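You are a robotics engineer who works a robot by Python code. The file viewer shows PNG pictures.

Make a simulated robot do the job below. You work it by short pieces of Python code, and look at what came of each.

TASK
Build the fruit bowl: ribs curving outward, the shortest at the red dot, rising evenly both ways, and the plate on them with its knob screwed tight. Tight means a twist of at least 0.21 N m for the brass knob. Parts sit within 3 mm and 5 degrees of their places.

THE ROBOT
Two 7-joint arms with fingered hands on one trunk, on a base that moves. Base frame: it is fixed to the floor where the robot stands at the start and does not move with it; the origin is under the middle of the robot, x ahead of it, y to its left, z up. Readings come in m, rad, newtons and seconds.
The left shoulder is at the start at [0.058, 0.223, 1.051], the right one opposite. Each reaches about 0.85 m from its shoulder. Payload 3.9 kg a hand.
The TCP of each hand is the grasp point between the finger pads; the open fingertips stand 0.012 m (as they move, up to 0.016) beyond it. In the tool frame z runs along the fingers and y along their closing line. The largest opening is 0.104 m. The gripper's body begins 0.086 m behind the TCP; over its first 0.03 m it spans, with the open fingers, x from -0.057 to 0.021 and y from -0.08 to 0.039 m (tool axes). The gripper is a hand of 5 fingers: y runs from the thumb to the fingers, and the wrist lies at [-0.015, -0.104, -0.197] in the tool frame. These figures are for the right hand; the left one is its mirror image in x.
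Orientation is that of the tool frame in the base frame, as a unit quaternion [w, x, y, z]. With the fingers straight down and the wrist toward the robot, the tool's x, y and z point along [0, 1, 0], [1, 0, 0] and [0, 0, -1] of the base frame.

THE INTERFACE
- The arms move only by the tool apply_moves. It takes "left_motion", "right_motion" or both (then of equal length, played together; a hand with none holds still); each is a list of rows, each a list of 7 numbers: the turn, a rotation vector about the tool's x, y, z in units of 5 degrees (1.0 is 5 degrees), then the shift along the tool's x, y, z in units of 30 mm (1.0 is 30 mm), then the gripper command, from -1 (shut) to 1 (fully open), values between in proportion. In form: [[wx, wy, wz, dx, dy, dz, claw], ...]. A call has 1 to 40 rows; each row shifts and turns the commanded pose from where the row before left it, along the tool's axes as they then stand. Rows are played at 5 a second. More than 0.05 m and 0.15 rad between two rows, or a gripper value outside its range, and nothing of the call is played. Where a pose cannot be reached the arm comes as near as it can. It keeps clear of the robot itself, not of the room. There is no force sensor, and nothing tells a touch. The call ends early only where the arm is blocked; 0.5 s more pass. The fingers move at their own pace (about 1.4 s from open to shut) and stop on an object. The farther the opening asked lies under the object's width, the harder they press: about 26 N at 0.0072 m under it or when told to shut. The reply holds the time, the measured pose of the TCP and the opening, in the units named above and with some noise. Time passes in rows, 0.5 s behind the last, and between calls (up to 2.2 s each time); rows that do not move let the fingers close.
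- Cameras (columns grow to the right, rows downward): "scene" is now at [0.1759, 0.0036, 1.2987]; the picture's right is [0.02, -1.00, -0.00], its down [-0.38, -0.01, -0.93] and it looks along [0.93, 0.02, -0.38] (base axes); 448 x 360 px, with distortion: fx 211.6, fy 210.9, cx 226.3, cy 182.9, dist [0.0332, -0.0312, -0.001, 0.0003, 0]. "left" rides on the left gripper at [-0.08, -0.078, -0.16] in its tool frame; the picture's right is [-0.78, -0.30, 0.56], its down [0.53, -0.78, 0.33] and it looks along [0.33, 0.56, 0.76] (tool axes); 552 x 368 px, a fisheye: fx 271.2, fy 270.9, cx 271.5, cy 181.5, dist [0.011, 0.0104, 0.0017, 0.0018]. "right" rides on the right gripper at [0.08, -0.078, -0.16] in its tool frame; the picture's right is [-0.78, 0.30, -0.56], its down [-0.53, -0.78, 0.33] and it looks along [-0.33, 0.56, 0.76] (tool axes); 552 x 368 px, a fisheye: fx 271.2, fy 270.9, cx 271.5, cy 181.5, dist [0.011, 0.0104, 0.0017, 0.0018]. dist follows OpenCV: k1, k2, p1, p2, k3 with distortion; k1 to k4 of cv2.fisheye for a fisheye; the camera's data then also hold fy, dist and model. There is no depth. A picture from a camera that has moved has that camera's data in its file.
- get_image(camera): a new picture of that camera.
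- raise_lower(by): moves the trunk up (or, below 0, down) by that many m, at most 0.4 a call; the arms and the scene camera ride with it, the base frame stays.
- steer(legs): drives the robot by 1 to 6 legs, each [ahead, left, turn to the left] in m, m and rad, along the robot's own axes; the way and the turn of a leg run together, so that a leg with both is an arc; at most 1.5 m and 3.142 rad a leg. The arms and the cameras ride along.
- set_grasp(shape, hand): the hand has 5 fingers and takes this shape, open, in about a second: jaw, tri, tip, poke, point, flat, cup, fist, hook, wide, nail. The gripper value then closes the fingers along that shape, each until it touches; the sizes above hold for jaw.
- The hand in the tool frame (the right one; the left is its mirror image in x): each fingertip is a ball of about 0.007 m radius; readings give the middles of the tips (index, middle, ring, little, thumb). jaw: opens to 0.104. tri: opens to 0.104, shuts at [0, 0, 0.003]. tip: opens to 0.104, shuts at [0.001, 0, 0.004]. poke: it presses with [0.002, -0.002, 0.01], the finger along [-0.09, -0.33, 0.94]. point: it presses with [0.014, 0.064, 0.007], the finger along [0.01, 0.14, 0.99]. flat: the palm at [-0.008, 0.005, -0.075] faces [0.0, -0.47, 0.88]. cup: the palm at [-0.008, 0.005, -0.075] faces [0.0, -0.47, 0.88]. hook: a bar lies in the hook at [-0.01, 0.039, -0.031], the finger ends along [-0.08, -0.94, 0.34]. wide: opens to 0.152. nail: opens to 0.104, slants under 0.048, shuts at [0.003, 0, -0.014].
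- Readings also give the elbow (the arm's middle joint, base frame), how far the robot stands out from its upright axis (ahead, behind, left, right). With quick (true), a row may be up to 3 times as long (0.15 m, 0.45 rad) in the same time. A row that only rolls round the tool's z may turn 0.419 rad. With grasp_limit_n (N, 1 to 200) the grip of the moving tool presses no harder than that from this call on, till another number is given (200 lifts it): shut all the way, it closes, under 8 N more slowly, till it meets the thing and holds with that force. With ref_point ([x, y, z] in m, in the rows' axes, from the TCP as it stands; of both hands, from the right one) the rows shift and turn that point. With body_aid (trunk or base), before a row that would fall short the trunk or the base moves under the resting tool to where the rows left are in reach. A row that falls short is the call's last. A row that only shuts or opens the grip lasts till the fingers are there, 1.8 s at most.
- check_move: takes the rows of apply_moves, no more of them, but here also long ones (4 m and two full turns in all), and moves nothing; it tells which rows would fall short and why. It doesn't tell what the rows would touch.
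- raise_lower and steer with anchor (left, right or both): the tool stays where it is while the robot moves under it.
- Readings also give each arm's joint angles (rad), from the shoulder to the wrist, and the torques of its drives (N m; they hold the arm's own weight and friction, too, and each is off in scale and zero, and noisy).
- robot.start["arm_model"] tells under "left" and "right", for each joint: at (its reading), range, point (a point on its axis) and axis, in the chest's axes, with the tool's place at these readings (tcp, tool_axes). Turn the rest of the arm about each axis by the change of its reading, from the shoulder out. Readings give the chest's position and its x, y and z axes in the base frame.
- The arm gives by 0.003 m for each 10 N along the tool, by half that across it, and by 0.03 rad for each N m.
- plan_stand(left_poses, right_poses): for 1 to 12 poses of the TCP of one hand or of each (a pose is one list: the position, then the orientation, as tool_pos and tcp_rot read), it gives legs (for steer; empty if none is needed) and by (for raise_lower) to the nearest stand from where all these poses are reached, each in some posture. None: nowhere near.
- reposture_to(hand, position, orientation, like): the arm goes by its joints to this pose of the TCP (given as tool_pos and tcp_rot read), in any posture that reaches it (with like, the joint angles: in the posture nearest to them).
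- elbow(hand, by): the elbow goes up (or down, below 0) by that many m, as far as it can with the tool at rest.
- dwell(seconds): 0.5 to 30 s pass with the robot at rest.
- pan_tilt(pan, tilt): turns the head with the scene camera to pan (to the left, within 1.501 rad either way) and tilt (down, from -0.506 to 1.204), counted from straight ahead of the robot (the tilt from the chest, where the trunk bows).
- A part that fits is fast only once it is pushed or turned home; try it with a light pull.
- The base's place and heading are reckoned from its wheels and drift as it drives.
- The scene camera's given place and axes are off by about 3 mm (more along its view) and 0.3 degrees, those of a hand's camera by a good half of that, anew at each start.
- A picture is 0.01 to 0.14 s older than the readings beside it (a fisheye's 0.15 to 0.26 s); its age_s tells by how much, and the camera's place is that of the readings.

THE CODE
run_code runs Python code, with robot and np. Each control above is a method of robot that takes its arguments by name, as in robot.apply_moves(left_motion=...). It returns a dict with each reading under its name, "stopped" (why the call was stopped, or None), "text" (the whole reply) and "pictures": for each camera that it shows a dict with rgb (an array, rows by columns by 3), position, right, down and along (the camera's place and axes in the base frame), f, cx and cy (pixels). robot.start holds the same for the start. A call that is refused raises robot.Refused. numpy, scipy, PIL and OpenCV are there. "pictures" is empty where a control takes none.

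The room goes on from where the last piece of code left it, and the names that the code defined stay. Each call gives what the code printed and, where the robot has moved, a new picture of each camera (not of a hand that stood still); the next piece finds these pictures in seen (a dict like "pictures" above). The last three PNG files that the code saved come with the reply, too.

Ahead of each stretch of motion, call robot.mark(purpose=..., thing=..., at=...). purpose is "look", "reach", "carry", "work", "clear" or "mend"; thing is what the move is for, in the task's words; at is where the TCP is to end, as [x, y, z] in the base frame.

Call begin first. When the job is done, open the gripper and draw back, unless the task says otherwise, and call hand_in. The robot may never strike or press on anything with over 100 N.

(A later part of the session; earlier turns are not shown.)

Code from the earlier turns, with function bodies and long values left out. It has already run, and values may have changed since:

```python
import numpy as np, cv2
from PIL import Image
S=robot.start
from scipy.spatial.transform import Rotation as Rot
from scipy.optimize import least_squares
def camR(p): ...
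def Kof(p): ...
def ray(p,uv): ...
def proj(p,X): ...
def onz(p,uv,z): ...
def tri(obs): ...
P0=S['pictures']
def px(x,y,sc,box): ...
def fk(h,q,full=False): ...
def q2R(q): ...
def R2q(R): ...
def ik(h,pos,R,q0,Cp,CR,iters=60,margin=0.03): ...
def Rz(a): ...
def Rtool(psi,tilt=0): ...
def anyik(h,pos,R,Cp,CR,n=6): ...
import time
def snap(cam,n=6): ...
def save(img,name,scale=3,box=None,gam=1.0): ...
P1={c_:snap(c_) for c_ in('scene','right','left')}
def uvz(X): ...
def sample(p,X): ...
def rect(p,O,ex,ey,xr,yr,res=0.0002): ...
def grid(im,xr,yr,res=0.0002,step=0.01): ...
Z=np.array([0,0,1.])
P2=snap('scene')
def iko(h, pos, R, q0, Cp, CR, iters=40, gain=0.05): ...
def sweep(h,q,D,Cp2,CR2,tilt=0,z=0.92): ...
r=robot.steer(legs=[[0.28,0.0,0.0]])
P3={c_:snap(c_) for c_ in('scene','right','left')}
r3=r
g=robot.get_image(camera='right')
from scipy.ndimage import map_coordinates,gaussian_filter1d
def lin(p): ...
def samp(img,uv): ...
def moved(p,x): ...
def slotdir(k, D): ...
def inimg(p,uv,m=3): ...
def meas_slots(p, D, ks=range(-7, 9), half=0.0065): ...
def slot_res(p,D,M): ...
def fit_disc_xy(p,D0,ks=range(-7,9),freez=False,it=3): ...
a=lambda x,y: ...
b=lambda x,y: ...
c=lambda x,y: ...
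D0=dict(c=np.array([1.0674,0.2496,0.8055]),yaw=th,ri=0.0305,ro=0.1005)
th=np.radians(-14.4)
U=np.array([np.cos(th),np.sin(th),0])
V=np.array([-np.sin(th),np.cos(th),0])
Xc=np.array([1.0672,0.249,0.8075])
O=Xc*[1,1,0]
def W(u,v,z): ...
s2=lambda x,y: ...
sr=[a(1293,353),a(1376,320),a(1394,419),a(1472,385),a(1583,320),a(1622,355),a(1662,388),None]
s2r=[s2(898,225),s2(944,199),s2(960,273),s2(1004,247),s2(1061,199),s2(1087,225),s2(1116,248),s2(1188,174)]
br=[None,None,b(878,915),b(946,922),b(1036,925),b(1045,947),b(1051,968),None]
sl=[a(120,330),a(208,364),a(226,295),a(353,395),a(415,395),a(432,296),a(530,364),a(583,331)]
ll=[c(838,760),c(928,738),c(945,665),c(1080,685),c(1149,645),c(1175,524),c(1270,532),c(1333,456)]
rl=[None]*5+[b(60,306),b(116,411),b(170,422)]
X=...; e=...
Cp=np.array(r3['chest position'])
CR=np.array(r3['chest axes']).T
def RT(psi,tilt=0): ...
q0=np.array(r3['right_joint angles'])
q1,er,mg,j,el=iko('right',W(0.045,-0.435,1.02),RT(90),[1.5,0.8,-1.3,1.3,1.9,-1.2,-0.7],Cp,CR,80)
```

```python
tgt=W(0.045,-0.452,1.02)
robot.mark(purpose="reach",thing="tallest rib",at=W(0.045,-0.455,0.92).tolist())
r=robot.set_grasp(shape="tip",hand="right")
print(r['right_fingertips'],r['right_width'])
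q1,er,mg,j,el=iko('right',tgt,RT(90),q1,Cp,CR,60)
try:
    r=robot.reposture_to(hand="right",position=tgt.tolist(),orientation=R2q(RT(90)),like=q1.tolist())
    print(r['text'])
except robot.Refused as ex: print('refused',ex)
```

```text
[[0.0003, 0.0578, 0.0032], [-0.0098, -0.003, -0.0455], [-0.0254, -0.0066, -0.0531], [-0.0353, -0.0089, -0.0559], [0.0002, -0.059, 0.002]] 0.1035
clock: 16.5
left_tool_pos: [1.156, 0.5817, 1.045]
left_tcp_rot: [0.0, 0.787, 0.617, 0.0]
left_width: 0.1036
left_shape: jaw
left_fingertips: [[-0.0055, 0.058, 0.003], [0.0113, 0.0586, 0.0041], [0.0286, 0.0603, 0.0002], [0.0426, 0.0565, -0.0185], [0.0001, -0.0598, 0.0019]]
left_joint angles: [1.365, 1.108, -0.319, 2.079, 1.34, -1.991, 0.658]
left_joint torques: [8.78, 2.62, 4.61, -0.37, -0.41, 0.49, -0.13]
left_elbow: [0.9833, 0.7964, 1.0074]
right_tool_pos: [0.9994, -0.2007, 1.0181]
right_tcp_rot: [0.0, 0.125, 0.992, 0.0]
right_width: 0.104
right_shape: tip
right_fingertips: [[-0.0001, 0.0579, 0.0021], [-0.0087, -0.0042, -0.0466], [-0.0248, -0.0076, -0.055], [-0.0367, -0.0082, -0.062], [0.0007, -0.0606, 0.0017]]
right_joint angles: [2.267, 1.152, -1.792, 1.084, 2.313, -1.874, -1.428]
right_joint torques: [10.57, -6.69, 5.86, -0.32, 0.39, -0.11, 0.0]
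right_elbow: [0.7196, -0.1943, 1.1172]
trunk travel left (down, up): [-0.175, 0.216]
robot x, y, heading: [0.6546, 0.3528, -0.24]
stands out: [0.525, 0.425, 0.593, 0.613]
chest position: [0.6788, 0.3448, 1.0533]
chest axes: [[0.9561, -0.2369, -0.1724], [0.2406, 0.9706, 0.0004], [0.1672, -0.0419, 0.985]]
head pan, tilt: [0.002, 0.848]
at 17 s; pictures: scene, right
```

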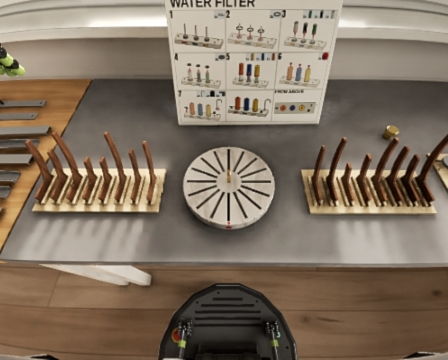

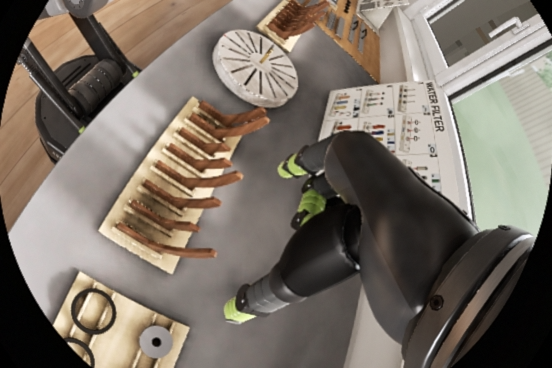

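```python
r4=r
P4={c_:snap(c_) for c_ in('scene','right','left')}
for p in (seen['right'],P4['right'],P4['left'],P3['left']): print({k:v for k,v in p.items() if k not in('rgb','r','lin')})
def over(p,pts,name,scale=3,box=None,lines=()):
    box=box or (0,0,p['rgb'].shape[1],p['rgb'].shape[0])
    im=np.asarray(p['rgb'],np.float32)[box[1]:box[3],box[0]:box[2]]
    im=np.ascontiguousarray(np.clip(cv2.resize(im,None,fx=scale,fy=scale,interpolation=cv2.INTER_CUBIC),0,255).astype(np.uint8))
    f=lambda uv:tuple(int(round(16*((uv[i]-box[i]+.5)*scale-.5))) for i in(0,1))
    for X in pts: cv2.circle(im,f(proj(p,X)),32,(0,255,255),-1,cv2.LINE_AA,4)
    for L,col in lines:
        uv=proj(p,np.array(L))
        for i in range(len(uv)-1): cv2.line(im,f(uv[i]),f(uv[i+1]),col,1,cv2.LINE_AA,4)
    if name: Image.fromarray(im).save(name)
    return im
tips=[W(0.045,-0.2078-0.0353*i,0.845+0.0106*l) for i,l in enumerate([4,6,0,2,6,4,2,8])]
over(P4['right'],tips+[Xc],'a.png')
```

```text
{'position': array([ 0.9018, -0.2549,  1.1786]), 'right': array([0.8245, 0.0938, 0.5581]), 'down': array([ 0.3253, -0.8856, -0.3316]), 'along': array([ 0.4631,  0.4548, -0.7607]), 'f': 271.2, 'cx': 271.5, 'cy': 181.5, 'fy': 270.9, 'dist': array([0.011 , 0.0104, 0.0017, 0.0018]), 'model': 'fisheye', 'age_s': 0.231}
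{'position': array([ 0.9018, -0.2549,  1.1786]), 'right': array([0.8245, 0.0938, 0.5581]), 'down': array([ 0.3252, -0.8856, -0.3316]), 'along': array([ 0.4631,  0.4549, -0.7607]), 'f': 271.2, 'cx': 271.5, 'cy': 181.5, 'fy': 270.9, 'dist': array([0.011 , 0.0104, 0.0017, 0.0018]), 'model': 'fisheye', 'age_s': 0.231, 'sd': array([0., 0., 0.])}
{'position': array([1.0625, 0.5231, 1.2051]), 'right': array([-0.4749, -0.6819, -0.5563]), 'down': array([-0.6269,  0.7058, -0.33  ]), 'along': array([ 0.6177,  0.192 , -0.7626]), 'f': 271.2, 'cx': 271.5, 'cy': 181.5, 'fy': 270.9, 'dist': array([0.011 , 0.0104, 0.0017, 0.0018]), 'model': 'fisheye', 'age_s': 0.175, 'sd': array([0., 0., 0.])}
{'position': array([1.0627, 0.525 , 1.2052]), 'right': array([-0.4774, -0.6824, -0.5535]), 'down': array([-0.6268,  0.706 , -0.3298]), 'along': array([ 0.6158,  0.1895, -0.7648]), 'f': 271.2, 'cx': 271.5, 'cy': 181.5, 'fy': 270.9, 'dist': array([0.011 , 0.0104, 0.0017, 0.0018]), 'model': 'fisheye', 'age_s': 0.17, 'sd': array([0., 0., 0.])}
at 17 s; pictures: a.png
```

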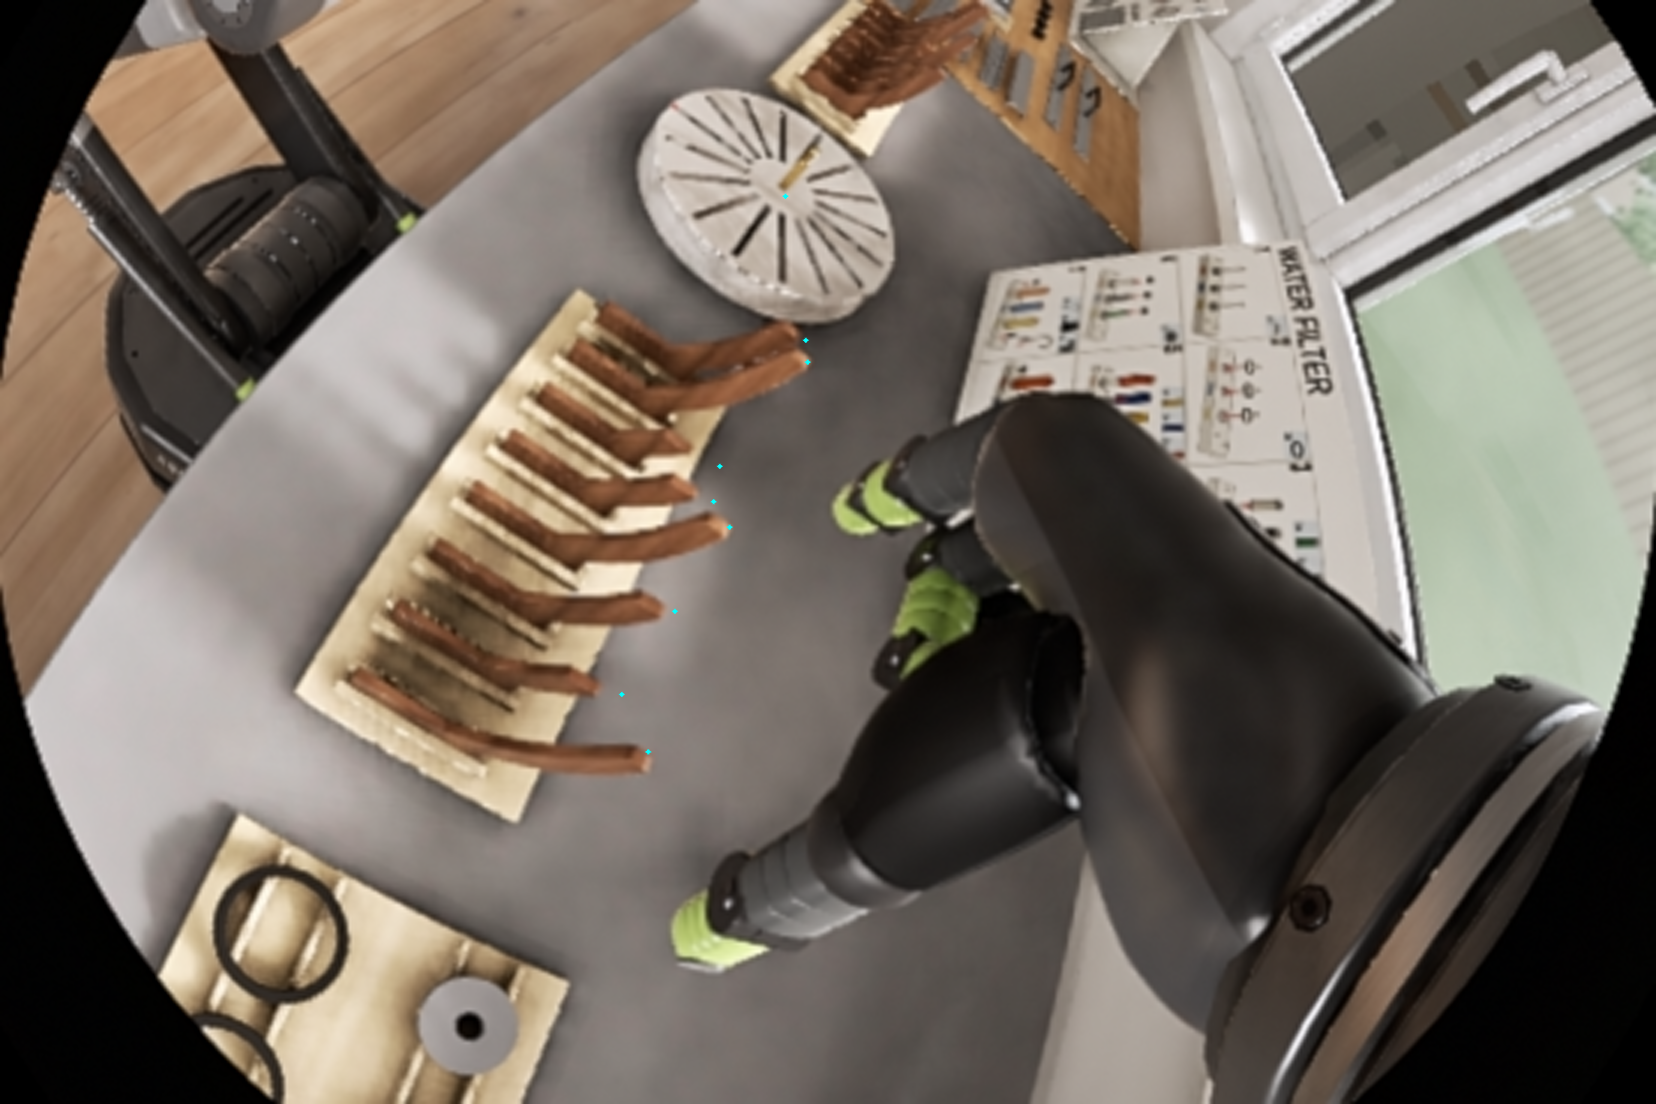

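```python
D0=dict(c=np.array([1.0672,0.249,0.8095]),yaw=th,ri=0.0305,ro=0.1005)
for nm,p in(('3l',P3['left']),('4l',P4['left']),('3s',P3['scene']),('4s',P4['scene']),('3r',P3['right']),('4r',P4['right']),('1r',P1['right']),('1l',P1['left'])):
    D,M,rms=fit_disc_xy(p,D0,it=4)
    D2,M2,rms2=fit_disc_xy(p,D,freez=True,it=2)
    print(nm,uvz(D['c']),round(np.degrees(D['yaw']),2),len(M),round(rms,3),'| free z',uvz(D2['c']),round(rms2,3))
print(P3['scene']['position'],P4['scene']['position'],P3['scene']['along'],P4['scene']['along'])
```

```text
3l [-0.0015  0.0026  0.8095] -14.63 49 0.569 | free z [-0.     -0.0022  0.8022] 0.139
4l [-0.001   0.0036  0.8095] -14.55 49 0.628 | free z [ 0.0006 -0.0018  0.8013] 0.159
3s [ 0.0031 -0.0035  0.8095] -14.22 111 0.457 | free z [ 0.0002 -0.0035  0.8141] 0.361
4s [ 0.0031 -0.0033  0.8095] -14.23 111 0.44 | free z [ 0.0003 -0.0033  0.814 ] 0.335
3r [-0.0005  0.0001  0.8095] -14.51 109 0.252 | free z [-0.0001 -0.0001  0.8065] 0.147
4r [-0.006   0.0044  0.8095] -14.58 54 0.293 | free z [-0.0061  0.0025  0.8109] 0.276
1r [-0.0034  0.003   0.8095] -14.19 110 0.243 | free z [-0.0031  0.003   0.8091] 0.239
1l [-0.0067  0.0055  0.8095] -14.43 100 0.481 | free z [0.0004 0.0001 0.8013] 0.214
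[0.8076 0.3162 1.2461] [0.8081 0.314  1.2425] [ 0.5095 -0.1264 -0.8511] [ 0.5069 -0.1243 -0.853 ]
at 17 s; pictures: none, as the robot has not moved
```

```python
MNT={k:np.zeros(6) for k in('left','right','scene')}   # mount corrections in camera axes
def corr(p,cam,x=None,od=None):
    x=MNT[cam] if x is None else x
    q=dict(p);R=camR(p);pos=p['position']+R@x[:3];R=R@Rot.from_rotvec(x[3:]).as_matrix()
    if od is not None:
        Q=Rz(np.degrees(od[2]));pos=Q@(pos-Xc)+Xc+[od[0],od[1],0];R=Q@R
    q['position']=pos;q['right'],q['down'],q['along']=R.T;q['cam']=cam;return q
VIEWS=[]
def addview(p,cam,grp,ks=range(-7,9),D=None):
    Dv,M,rms=fit_disc_xy(corr(p,cam),D or D0,ks,it=3)
    Dv,M,rms=fit_disc_xy(corr(p,cam),Dv,ks,freez=True,it=2)
    if len(M)>15:VIEWS.append((p,cam,grp,M))
    return len(M),round(rms,3)
for p,cam,g in((P1['right'],'right',1),(P1['left'],'left',1),(P1['scene'],'scene',1),(P2,'scene',1),(P3['right'],'right',0),(P3['left'],'left',0),(P3['scene'],'scene',0),(P4['right'],'right',0),(P4['left'],'left',0),(P4['scene'],'scene',0)):
    print(cam,g,addview(p,cam,g))
CAMS=['left','right','scene']
def BA(verbose=True):
    global D0
    sig={'left':[.0016,.0016,.003]+[.003]*3,'right':[.0016,.0016,.003]+[.003]*3,'scene':[.003,.003,.006]+[.0052]*3}
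    def un(x):
        D=dict(c=x[:3],yaw=x[3],ri=x[4]-0.035,ro=x[4]+0.035)
        return D,{c_:x[5+6*i:11+6*i] for i,c_ in enumerate(CAMS)},dict(zip(CAMS,x[23:26])),x[26:29]
    def f(x):
        D,m,hb,od=un(x);R_=[]
        for p,cam,g,M in VIEWS:
            q=corr(p,cam,m[cam],od if g else None)
            dist=np.linalg.norm(q['position']-D['c']);ob=abs(q['position'][2]-D['c'][2])/dist
            R_.append(slot_res(q,dict(D,ri=D['ri']-hb[cam],ro=D['ro']+hb[cam]),M)/(0.3*dist/p['f']/ob))
        for c_ in CAMS:R_.append(m[c_]/sig[c_])
        R_.append(od/[.003,.003,.003]);R_.append(np.array(list(hb.values()))/0.001)
        return np.concatenate(R_)
    x0=np.r_[D0['c'],D0['yaw'],0.065,np.concatenate([MNT[c_] for c_ in CAMS]),np.zeros(6)]
    s=least_squares(f,x0,loss='soft_l1',f_scale=2.0,x_scale=1e-3)
    D,m,hb,od=un(s.x);D0=D;MNT.update(m)
    if verbose:
        sd=np.sqrt(np.diag(np.linalg.inv(s.jac.T@s.jac)))
        print('disc',uvz(D['c']),np.degrees(D['yaw']),D['ri'],'sd',sd[:5],'rms',np.sqrt(np.mean(s.fun**2)))
        for c_ in CAMS:print(c_,m[c_][:3]*1e3,np.degrees(m[c_][3:]),hb[c_]*1e3)
        print('od',od)
        i=0;o=[]
        for p,cam,g,M in VIEWS:o.append((cam[0],round(float(np.sqrt(np.mean(s.fun[i:i+len(M)]**2))),2)));i+=len(M)
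        print(o)
BA()
```

```text
right 1 (110, np.float64(0.239))
left 1 (106, np.float64(0.214))
scene 1 (99, np.float64(0.322))
scene 1 (92, np.float64(0.336))
right 0 (109, np.float64(0.147))
left 0 (49, np.float64(0.139))
scene 0 (111, np.float64(0.361))
right 0 (53, np.float64(0.276))
left 0 (49, np.float64(0.159))
scene 0 (111, np.float64(0.335))
disc [-0.0043 -0.0011  0.8119] -14.552231122920926 0.0300965419983759 sd [0.0005 0.0007 0.0018 0.0011 0.0001] rms 0.3518390563006769
left [-0.6514  0.5698 -6.2979] [ 0.0066  0.0897 -0.0911] -0.6217258115387595
right [ 1.6544  1.7712 -2.9523] [-0.1602 -0.0819  0.0171] -0.41992590931620283
scene [-3.0964  2.1158  1.8615] [-0.3193  0.0793  0.2808] -0.47678813163283906
od [ 0.0027 -0.0033 -0.0042]
[('r', 0.29), ('l', 0.21), ('s', 0.21), ('s', 0.2), ('r', 0.26), ('l', 0.55), ('s', 0.4), ('r', 0.2), ('l', 0.56), ('s', 0.38)]
at 17 s; pictures: none, as the robot has not moved
```

```python
C4r=corr(P4['right'],'right');C3r=corr(P3['right'],'right');C3s=corr(P3['scene'],'scene');C4s=corr(P4['scene'],'scene');C3l=corr(P3['left'],'left')
d=lambda x,y:(C4r,px(x,y,3,(0,0)))
a=lambda x,y:(C3s,px(x,y,4,(0,60)))
b=lambda x,y:(C3r,px(x,y,3,(0,0)))
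c=lambda x,y:(C3l,px(x,y,3,(0,0)))
sr=[a(1293,353),a(1376,320),a(1394,419),a(1472,385),a(1583,320),a(1622,355),a(1662,388)]
dr=[d(790,330),d(800,358),d(682,441),d(687,487),d(721,522),d(655,604),d(592,685)]
for i in range(7):
    X,e=tri([sr[i],dr[i]]);print('R',i,uvz(X),e)
sl=[a(120,330),a(208,364),a(226,295),a(353,395),a(415,395),a(432,296),a(530,364),a(583,331)]
ll=[c(838,760),c(928,738),c(945,665),c(1080,685),c(1149,645),c(1175,524),c(1270,532),c(1333,456)]
rl=[None]*5+[b(60,306),b(116,411),b(170,422)]
for i in range(8):
    X,e=tri([o for o in(sl[i],ll[i],rl[i]) if o]);print('L',i,uvz(X),e)
xr=(-0.07,0.07);yr=(0.78,0.94)
ims=[grid(rect(p,O+v*V,U,Z,xr,yr,0.00025),xr,yr,0.00025) for p,v in((C4r,-0.2445),(C4r,-0.3145),(C4r,-0.3495))]
Image.fromarray(np.hstack(ims)).save('a.png')
save(P4['right']['rgb'],'b.png',8,(95,90,280,280))
```

```text
R 0 [ 0.0389 -0.2064  0.8846] [array([0.2, 0.6]), array([0.8, 0. ])]
R 1 [ 0.0442 -0.2425  0.906 ] [array([0.1, 0.3]), array([0.4, 0. ])]
R 2 [ 0.0251 -0.278   0.8422] [array([0.3, 0.7]), array([1.1, 0.1])]
R 3 [ 0.0344 -0.3143  0.8626] [array([0.2, 0.6]), array([0.9, 0.1])]
R 4 [ 0.0437 -0.3502  0.9071] [array([0.1, 0.1]), array([0.2, 0. ])]
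R 5 [ 0.0398 -0.3864  0.8833] [array([0.1, 0.3]), array([0.5, 0. ])]
R 6 [ 0.0354 -0.4235  0.8608] [array([0.1, 0.1]), array([0.2, 0. ])]
L 0 [0.0409 0.4275 0.8994] [array([-0.,  0.]), array([ 0., -0.])]
L 1 [0.0373 0.3927 0.8764] [array([ 0.3, -0.2]), array([-0.1,  0.6])]
L 2 [0.0466 0.3574 0.9199] [array([ 0.1, -0.1]), array([-0. ,  0.2])]
L 3 [0.0317 0.3225 0.8552] [array([-0.,  0.]), array([ 0. , -0.1])]
L 4 [0.0311 0.2864 0.8563] [array([-0.,  0.]), array([ 0., -0.])]
L 5 [0.0477 0.2515 0.9192] [array([-0. , -0.2]), array([-0.4, -0.2]), array([-0.2,  0.7])]
L 6 [0.0399 0.2163 0.8743] [array([-0.1, -0.1]), array([-0.2, -0.1]), array([0. , 0.4])]
L 7 [0.0441 0.1802 0.8972] [array([-0.1, -0.1]), array([-0.4, -0.3]), array([-0.1,  0.7])]
at 17 s; pictures: a.png, b.png
```

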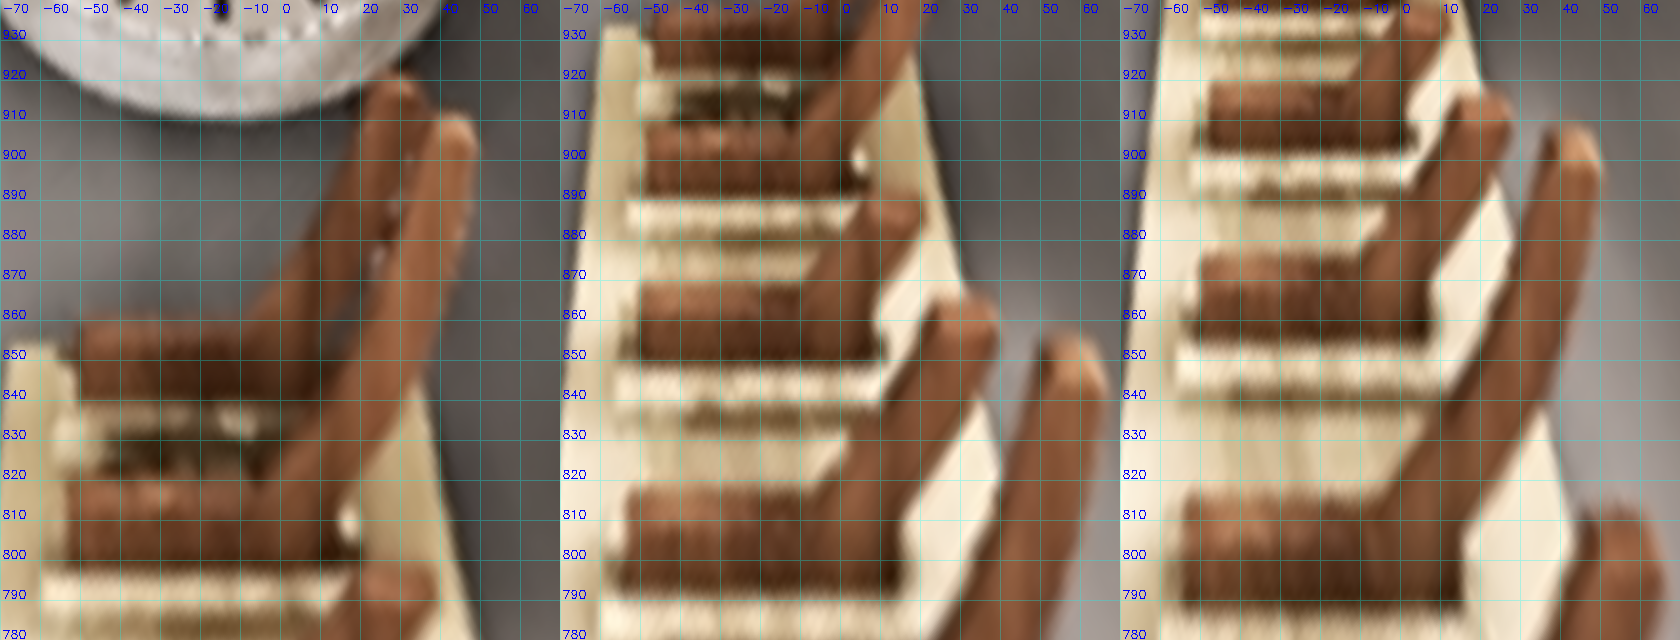

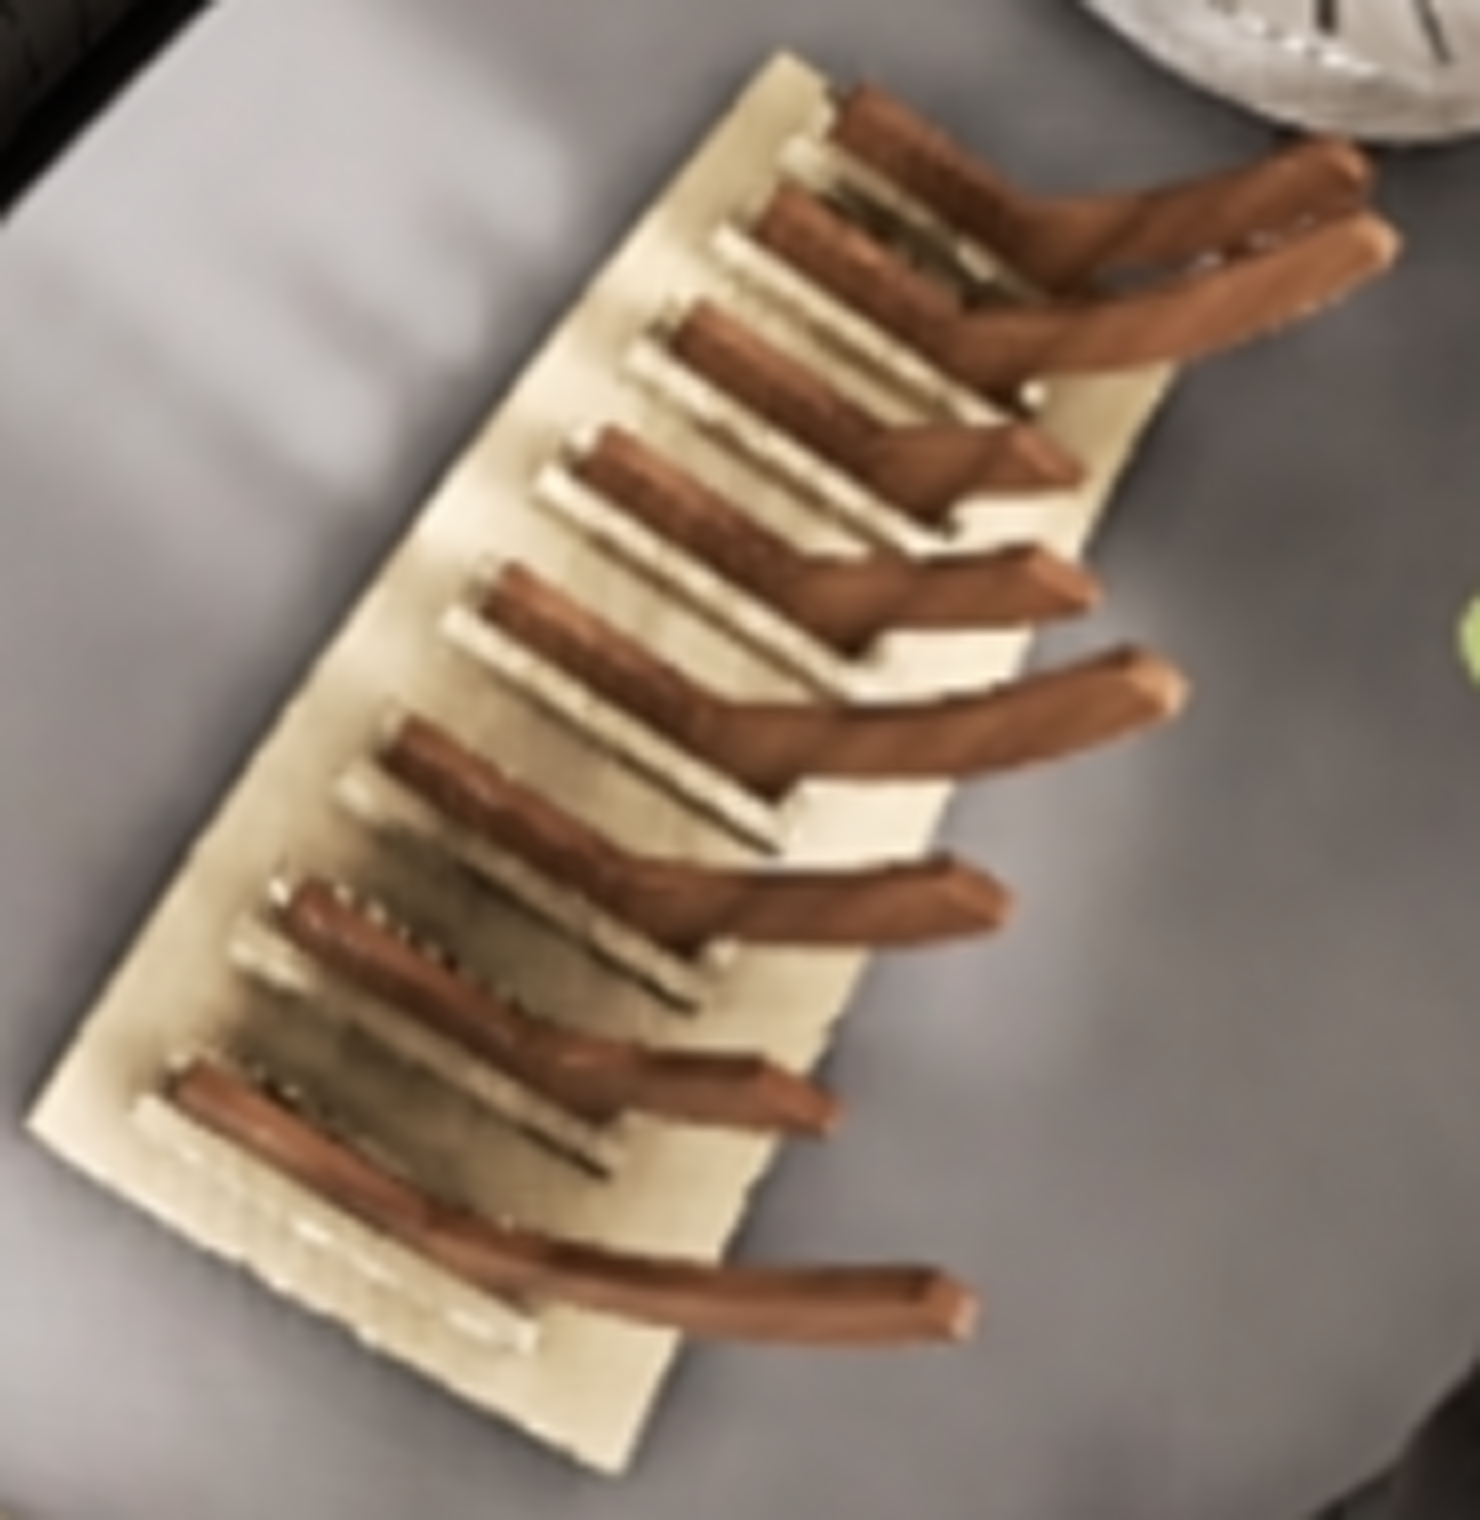

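```python
from matplotlib.path import Path as MP
```

```text
Traceback (most recent call last):
  File "code20", line 2, in <module>
    from matplotlib.path import Path as MP
ModuleNotFoundError: No module named 'matplotlib'
at 17 s; pictures: none, as the robot has not moved
```

```python
# shape (mm): L,hf,t,a0,a1,a2,a3,w0,w1,w2,w3,H0,dH,tipslope
SH=np.array([69.,26,4.4,1.0,60,-38,8,19,-14,6,0,31,10.7,0.])
def outline(lv,sh=None):
    L,hf,t,a0,a1,a2,a3,w0,w1,w2,w3,H0,dH,ts=SH if sh is None else sh
    H=H0+dH*lv;z=np.linspace(0,H,9);x=z/100
    so=a0+a1*x+a2*x*x+a3*x**3;w=w0+w1*x+w2*x*x+w3*z/H
    zo=z.copy();zi=z.copy();zo[-1]-=ts;zi[-1]+=ts
    P=[(-L,-hf),(0,-hf),(0,0)]+list(zip(so,zo))[1:]+list(zip(so-w,zi))[::-1]+[(-L,0)]
    return np.array(P)*1e-3,t*1e-3     # counter-clockwise in (s,z); edge i runs from P[i] to P[i+1]
def mimg(p):
    if 'm' not in p:
        g=np.asarray(p['rgb'],float);p['m']=0.6*g[...,2]+0.4*g[...,1]-0.45*g[...,0]
    return p['m']
def inpoly(P,q):
    x,y=q[:,0,None],q[:,1,None];A=P;B=np.roll(P,-1,0)
    cnd=(A[:,1]>y)!=(B[:,1]>y)
    xi=A[:,0]+(y-A[:,1])*(B[:,0]-A[:,0])/np.where(B[:,1]==A[:,1],1e-12,B[:,1]-A[:,1])
    return (cnd&(x<xi)).sum(1)%2==1
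def hits(rib,cam,dirs,dmax=None):
    P,t=outline(rib['lv']);R=rib['R'];o=R.T@(cam-rib['p']);d=dirs@R;out=np.zeros(len(d),bool)
    for y in(-t/2,0,t/2):
        lam=(y-o[1])/np.where(abs(d[:,1])<1e-9,1e-9,d[:,1]);q=o+lam[:,None]*d
        out|=inpoly(P,q[:,[0,2]])&(lam>0)&(True if dmax is None else lam<dmax)
    return out
def ribpts(rib,E,sh=None):   # E rows: edge index, fraction, side
    P,t=outline(rib['lv'],sh);i=E[:,0].astype(int);f=E[:,1:2]
    q=P[i]*(1-f)+P[(i+1)%len(P)]*f
    return rib['p']+np.c_[q[:,0],E[:,2]*t/2,q[:,1]]@rib['R'].T
def meas_rib(p,rib,others=(),zmin=-1,zmax=1,srch=2.5,step=0.005,cmin=14):
    P,t=outline(rib['lv']);R=rib['R'];o=R.T@(p['position']-rib['p']);sy=np.sign(o[1]);E=[];T=[];N=[]
    for i in range(len(P)):
        A,B=P[i],P[(i+1)%len(P)];l=np.linalg.norm(B-A);tt=(B-A)/l;n=np.array([tt[1],-tt[0]])
        m=max(1,int(round(l/step)))
        for f in (np.arange(m)+.5)/m:
            q=A+(B-A)*f
            if q[1]<zmin or q[1]>zmax:continue
            front=n@(o[[0,2]]-q)>0
            E.append((i,f,-sy if front else sy));T.append([tt[0],0,tt[1]]);N.append([n[0],0,n[1]])
    for i in range(len(P)):   # cross edges at corners
        A,B,C_=P[i-1],P[i],P[(i+1)%len(P)];t1=(B-A)/np.linalg.norm(B-A);t2=(C_-B)/np.linalg.norm(C_-B)
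        n1=np.array([t1[1],-t1[0]]);n2=np.array([t2[1],-t2[0]]);v=o[[0,2]]-B
        if t1[0]*t2[1]-t1[1]*t2[0]>0.5 and (n1@v>0)!=(n2@v>0) and zmin<=B[1]<=zmax:
            n=n1+n2;E.append((i,0,0));T.append([0,1,0]);N.append([n[0],0,n[1]])
    E=np.array(E,float);T=np.array(T,float)@R.T;N=np.array(N)@R.T
    X=ribpts(rib,E);uv=proj(p,X);tv=proj(p,X+T*1e-4)-uv;tl=np.linalg.norm(tv,axis=1);tv/=tl[:,None]
    nv=np.c_[tv[:,1],-tv[:,0]];nv*=np.sign(((proj(p,X+N*1e-4)-uv)*nv).sum(1))[:,None]
    ok=inimg(p,uv,7)
    dist=np.linalg.norm(X-p['position'],axis=1)
    ok&=~hits(rib,p['position'],np.atleast_2d(ray(p,uv+nv*2.0)))&~hits(rib,p['position'],np.atleast_2d(ray(p,uv+nv*3.5)))
    ok&=hits(rib,p['position'],np.atleast_2d(ray(p,uv-nv*1.2)))|(abs(o[1])<0.02)
    for ob in others:
        if np.linalg.norm(ob['p']-rib['p'])>0.22:continue
        for k in(-1.,1.5,3.5): ok&=~hits(ob,p['position'],np.atleast_2d(ray(p,uv+nv*k)))
    m=mimg(p);s=np.arange(-srch-2.5,srch+2.51,0.25);out=[]
    for j in np.where(ok)[0]:
        pr=np.mean([samp(m,uv[j]+s[:,None]*nv[j]+k*tv[j]) for k in((-0.7,0,0.7) if E[j,2] else (0,))],0)
        g=gaussian_filter1d(pr,2.5,order=1);g[:10]=0;g[-10:]=0
        i=int(np.argmax(g*np.exp(-0.5*(s/(1.5*srch))**2)))
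        if i<=10 or i>=len(s)-11:continue
        lo_=pr[i-8:i-3].min();hi_=pr[i+6:i+10].mean()
        if hi_-lo_<cmin or lo_>0.5*hi_:continue
        seg=pr[i-6:i+7];k=int(np.argmax(seg>(lo_+hi_)/2))
        if k==0:continue
        s0=np.interp((lo_+hi_)/2,seg[k-1:k+1],s[i-6+k-1:i-6+k+1])
        out.append(np.r_[E[j],uv[j]+s0*nv[j],nv[j]])
    return np.array(out).reshape(-1,7)
def rib_res(p,rib,M,sh=None): return ((proj(p,ribpts(rib,M[:,:3],sh)).reshape(-1,2)-M[:,3:5])*M[:,5:7]).sum(1)
def riblines(rib,col=(0,255,255)):
    P,t=outline(rib['lv']);P=np.r_[P,P[:1]]
    return [(rib['p']+np.c_[P[:,0],np.full(len(P),y),P[:,1]]@rib['R'].T,col) for y in(-t/2,t/2)]
LV={'right':[4,6,0,2,6,4,2,8],'left':[5,3,7,1,1,7,3,5]}   # index 0 is next to the disc
RK={'right':np.array([15.,-206.3,-36,0,811.5]),'left':np.array([15.5,180.3,35.4,0,813])}
DV={h:np.zeros((8,4)) for h in RK}
def rackrib(h,i,rk=None,dv=None):
    rk=RK[h] if rk is None else rk;dv=DV[h][i] if dv is None else dv
    Q=Rz(np.degrees(th)+rk[3])
    p=W(rk[0]*1e-3,rk[1]*1e-3,rk[4]*1e-3)+Q@np.array([dv[0],rk[2]*i+dv[1],0])*1e-3
    return dict(lv=LV[h][i],p=p,R=Q@Rot.from_euler('zx',dv[2:4],degrees=True).as_matrix())
od1=np.array([0.0027,-0.0033,-0.0042])
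RV=[corr(P1['right'],'right',None,od1),corr(P1['left'],'left',None,od1),C3r,C3l,C3s,C4r]
def fit_racks(RV,hs=('left','right'),its=(3,2,1.5),shape=True):
    global SH
    for srch in its:
        ribs={(h,i):rackrib(h,i) for h in hs for i in range(8)};MM=[]
        for vi,p in enumerate(RV):
            for (h,i),rb in ribs.items():
                if not inimg(p,proj(p,rb['p']),-20) or (p is C3r and h=='right') or (vi==0 and h=='right' and shape):continue
                if np.linalg.norm(rb['p']-p['position'])>0.68:continue
                M=meas_rib(p,rb,[o for k,o in ribs.items() if k[0]==h and 0<abs(k[1]-i)<=3],zmin=-0.006,srch=srch,step=0.008)
                if len(M):MM.append((vi,h,i,M))
        n=len(hs)
        def un(x): return x[:14],{h:x[14+37*j:19+37*j] for j,h in enumerate(hs)},{h:x[19+37*j:51+37*j].reshape(8,4) for j,h in enumerate(hs)},x[14+37*n:].reshape(-1,3)
        sh0=SH.copy()
        def f(x):
            sh,rk,dv,off=un(x);rb={(h,i):rackrib(h,i,rk[h],dv[h][i]) for h in hs for i in range(8)}
            R_=[(rib_res(RV[vi],rb[h,i],M,sh)+M[:,5:7]@off[vi,:2]+off[vi,2])/0.35 for vi,h,i,M in MM]
            R_+=[(dv[h]/[1,0.3,0.3,0.7]).ravel() for h in hs]+[(off/[0.5,0.5,0.15]).ravel(),(sh-sh0)/(np.array([3,1,1,3,30,30,30,5,20,20,5,5,1,2])*(1 if shape else 1e-3))]
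            return np.concatenate(R_)
        x0=np.concatenate([SH]+[np.r_[RK[h],DV[h].ravel()] for h in hs]+[np.zeros(3*len(RV))])
        s=least_squares(f,x0,loss='soft_l1',f_scale=1.0,max_nfev=12)
        SH,rk,dv,off=un(s.x);RK.update(rk);DV.update(dv)
        print(len(s.fun),np.median(abs(s.fun))*0.35,np.round(SH,1),rk)
    print(off);return MM
t=time.time();MM=fit_racks(RV);print(time.time()-t,DV)
L_=[l for h in RK for i in range(8) for l in riblines(rackrib(h,i))]
over(C4r,[],'a.png',8,(95,90,280,280),L_);over(C3l,[],'b.png',7,(270,140,500,335),L_);
```

```text
1455 0.13833855071835974 [ 68.2  26.    5.3  -0.5  72.2 -47.9  10.   20.1  -8.2  -0.7  -0.4  26.2  10.7   3.1] {'left': array([ 16.0781, 180.6128,  35.8344,  -0.1281, 814.5627]), 'right': array([  16.2626, -206.6256,  -36.1803,   -0.5474,  813.1934])}
1408 0.13060120473876835 [ 67.9  26.    5.4  -2.   83.2 -68.2  20.9  19.1  -3.4  -5.   -0.8  24.8  10.9   2.5] {'left': array([ 16.2155, 180.765 ,  35.9198,  -0.1824, 814.0888]), 'right': array([  15.9816, -206.383 ,  -36.1802,   -0.5838,  813.6817])}
1382 0.12294904472936098 [ 67.9  26.    5.4  -2.1  84.9 -72.   23.3  18.9  -3.3  -5.2  -0.6  24.7  10.9   2.5] {'left': array([ 16.0888, 180.741 ,  35.9067,  -0.1614, 814.3176]), 'right': array([  15.6596, -206.3379,  -36.2242,   -0.4421,  813.6726])}
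[[-0.6741 -0.0983  0.0363]
 [ 0.2857  0.4675 -0.1211]
 [-0.1133 -0.388   0.0042]
 [ 0.4678 -0.2842 -0.2305]
 [-0.283   0.0871 -0.0341]
 [-0.2932 -0.0255  0.0829]]
56.23709845542908 {'right': array([[-1.4159,  0.11  , -1.4103,  0.0226],
       [-0.872 , -0.4277, -0.0074, -0.2053],
       [-0.0406, -0.0523, -0.0874, -0.0482],
       [-0.0051,  0.1212, -0.0866, -0.1779],
       [ 0.1251,  0.1066, -0.0773, -0.1382],
       [ 0.5041,  0.0548,  0.0258, -0.3073],
       [ 0.7537,  0.1728, -0.0332, -0.1316],
       [ 0.3658, -0.332 ,  0.096 , -0.0291]]), 'left': array([[ 0.2122, -0.0046, -0.2318, -0.0633],
       [ 0.0951, -0.0605, -0.1067, -0.2185],
       [ 0.1701, -0.0127,  0.1837, -0.0145],
       [ 0.2931,  0.0854, -0.0446,  0.2115],
       [-0.057 ,  0.0942, -0.029 ,  0.2571],
       [-0.1682, -0.0624,  0.0553, -0.0838],
       [-0.118 , -0.0246, -0.014 , -0.0819],
       [-0.4511, -0.0098, -0.0295,  0.3267]])}
at 17 s; pictures: a.png, b.png
```

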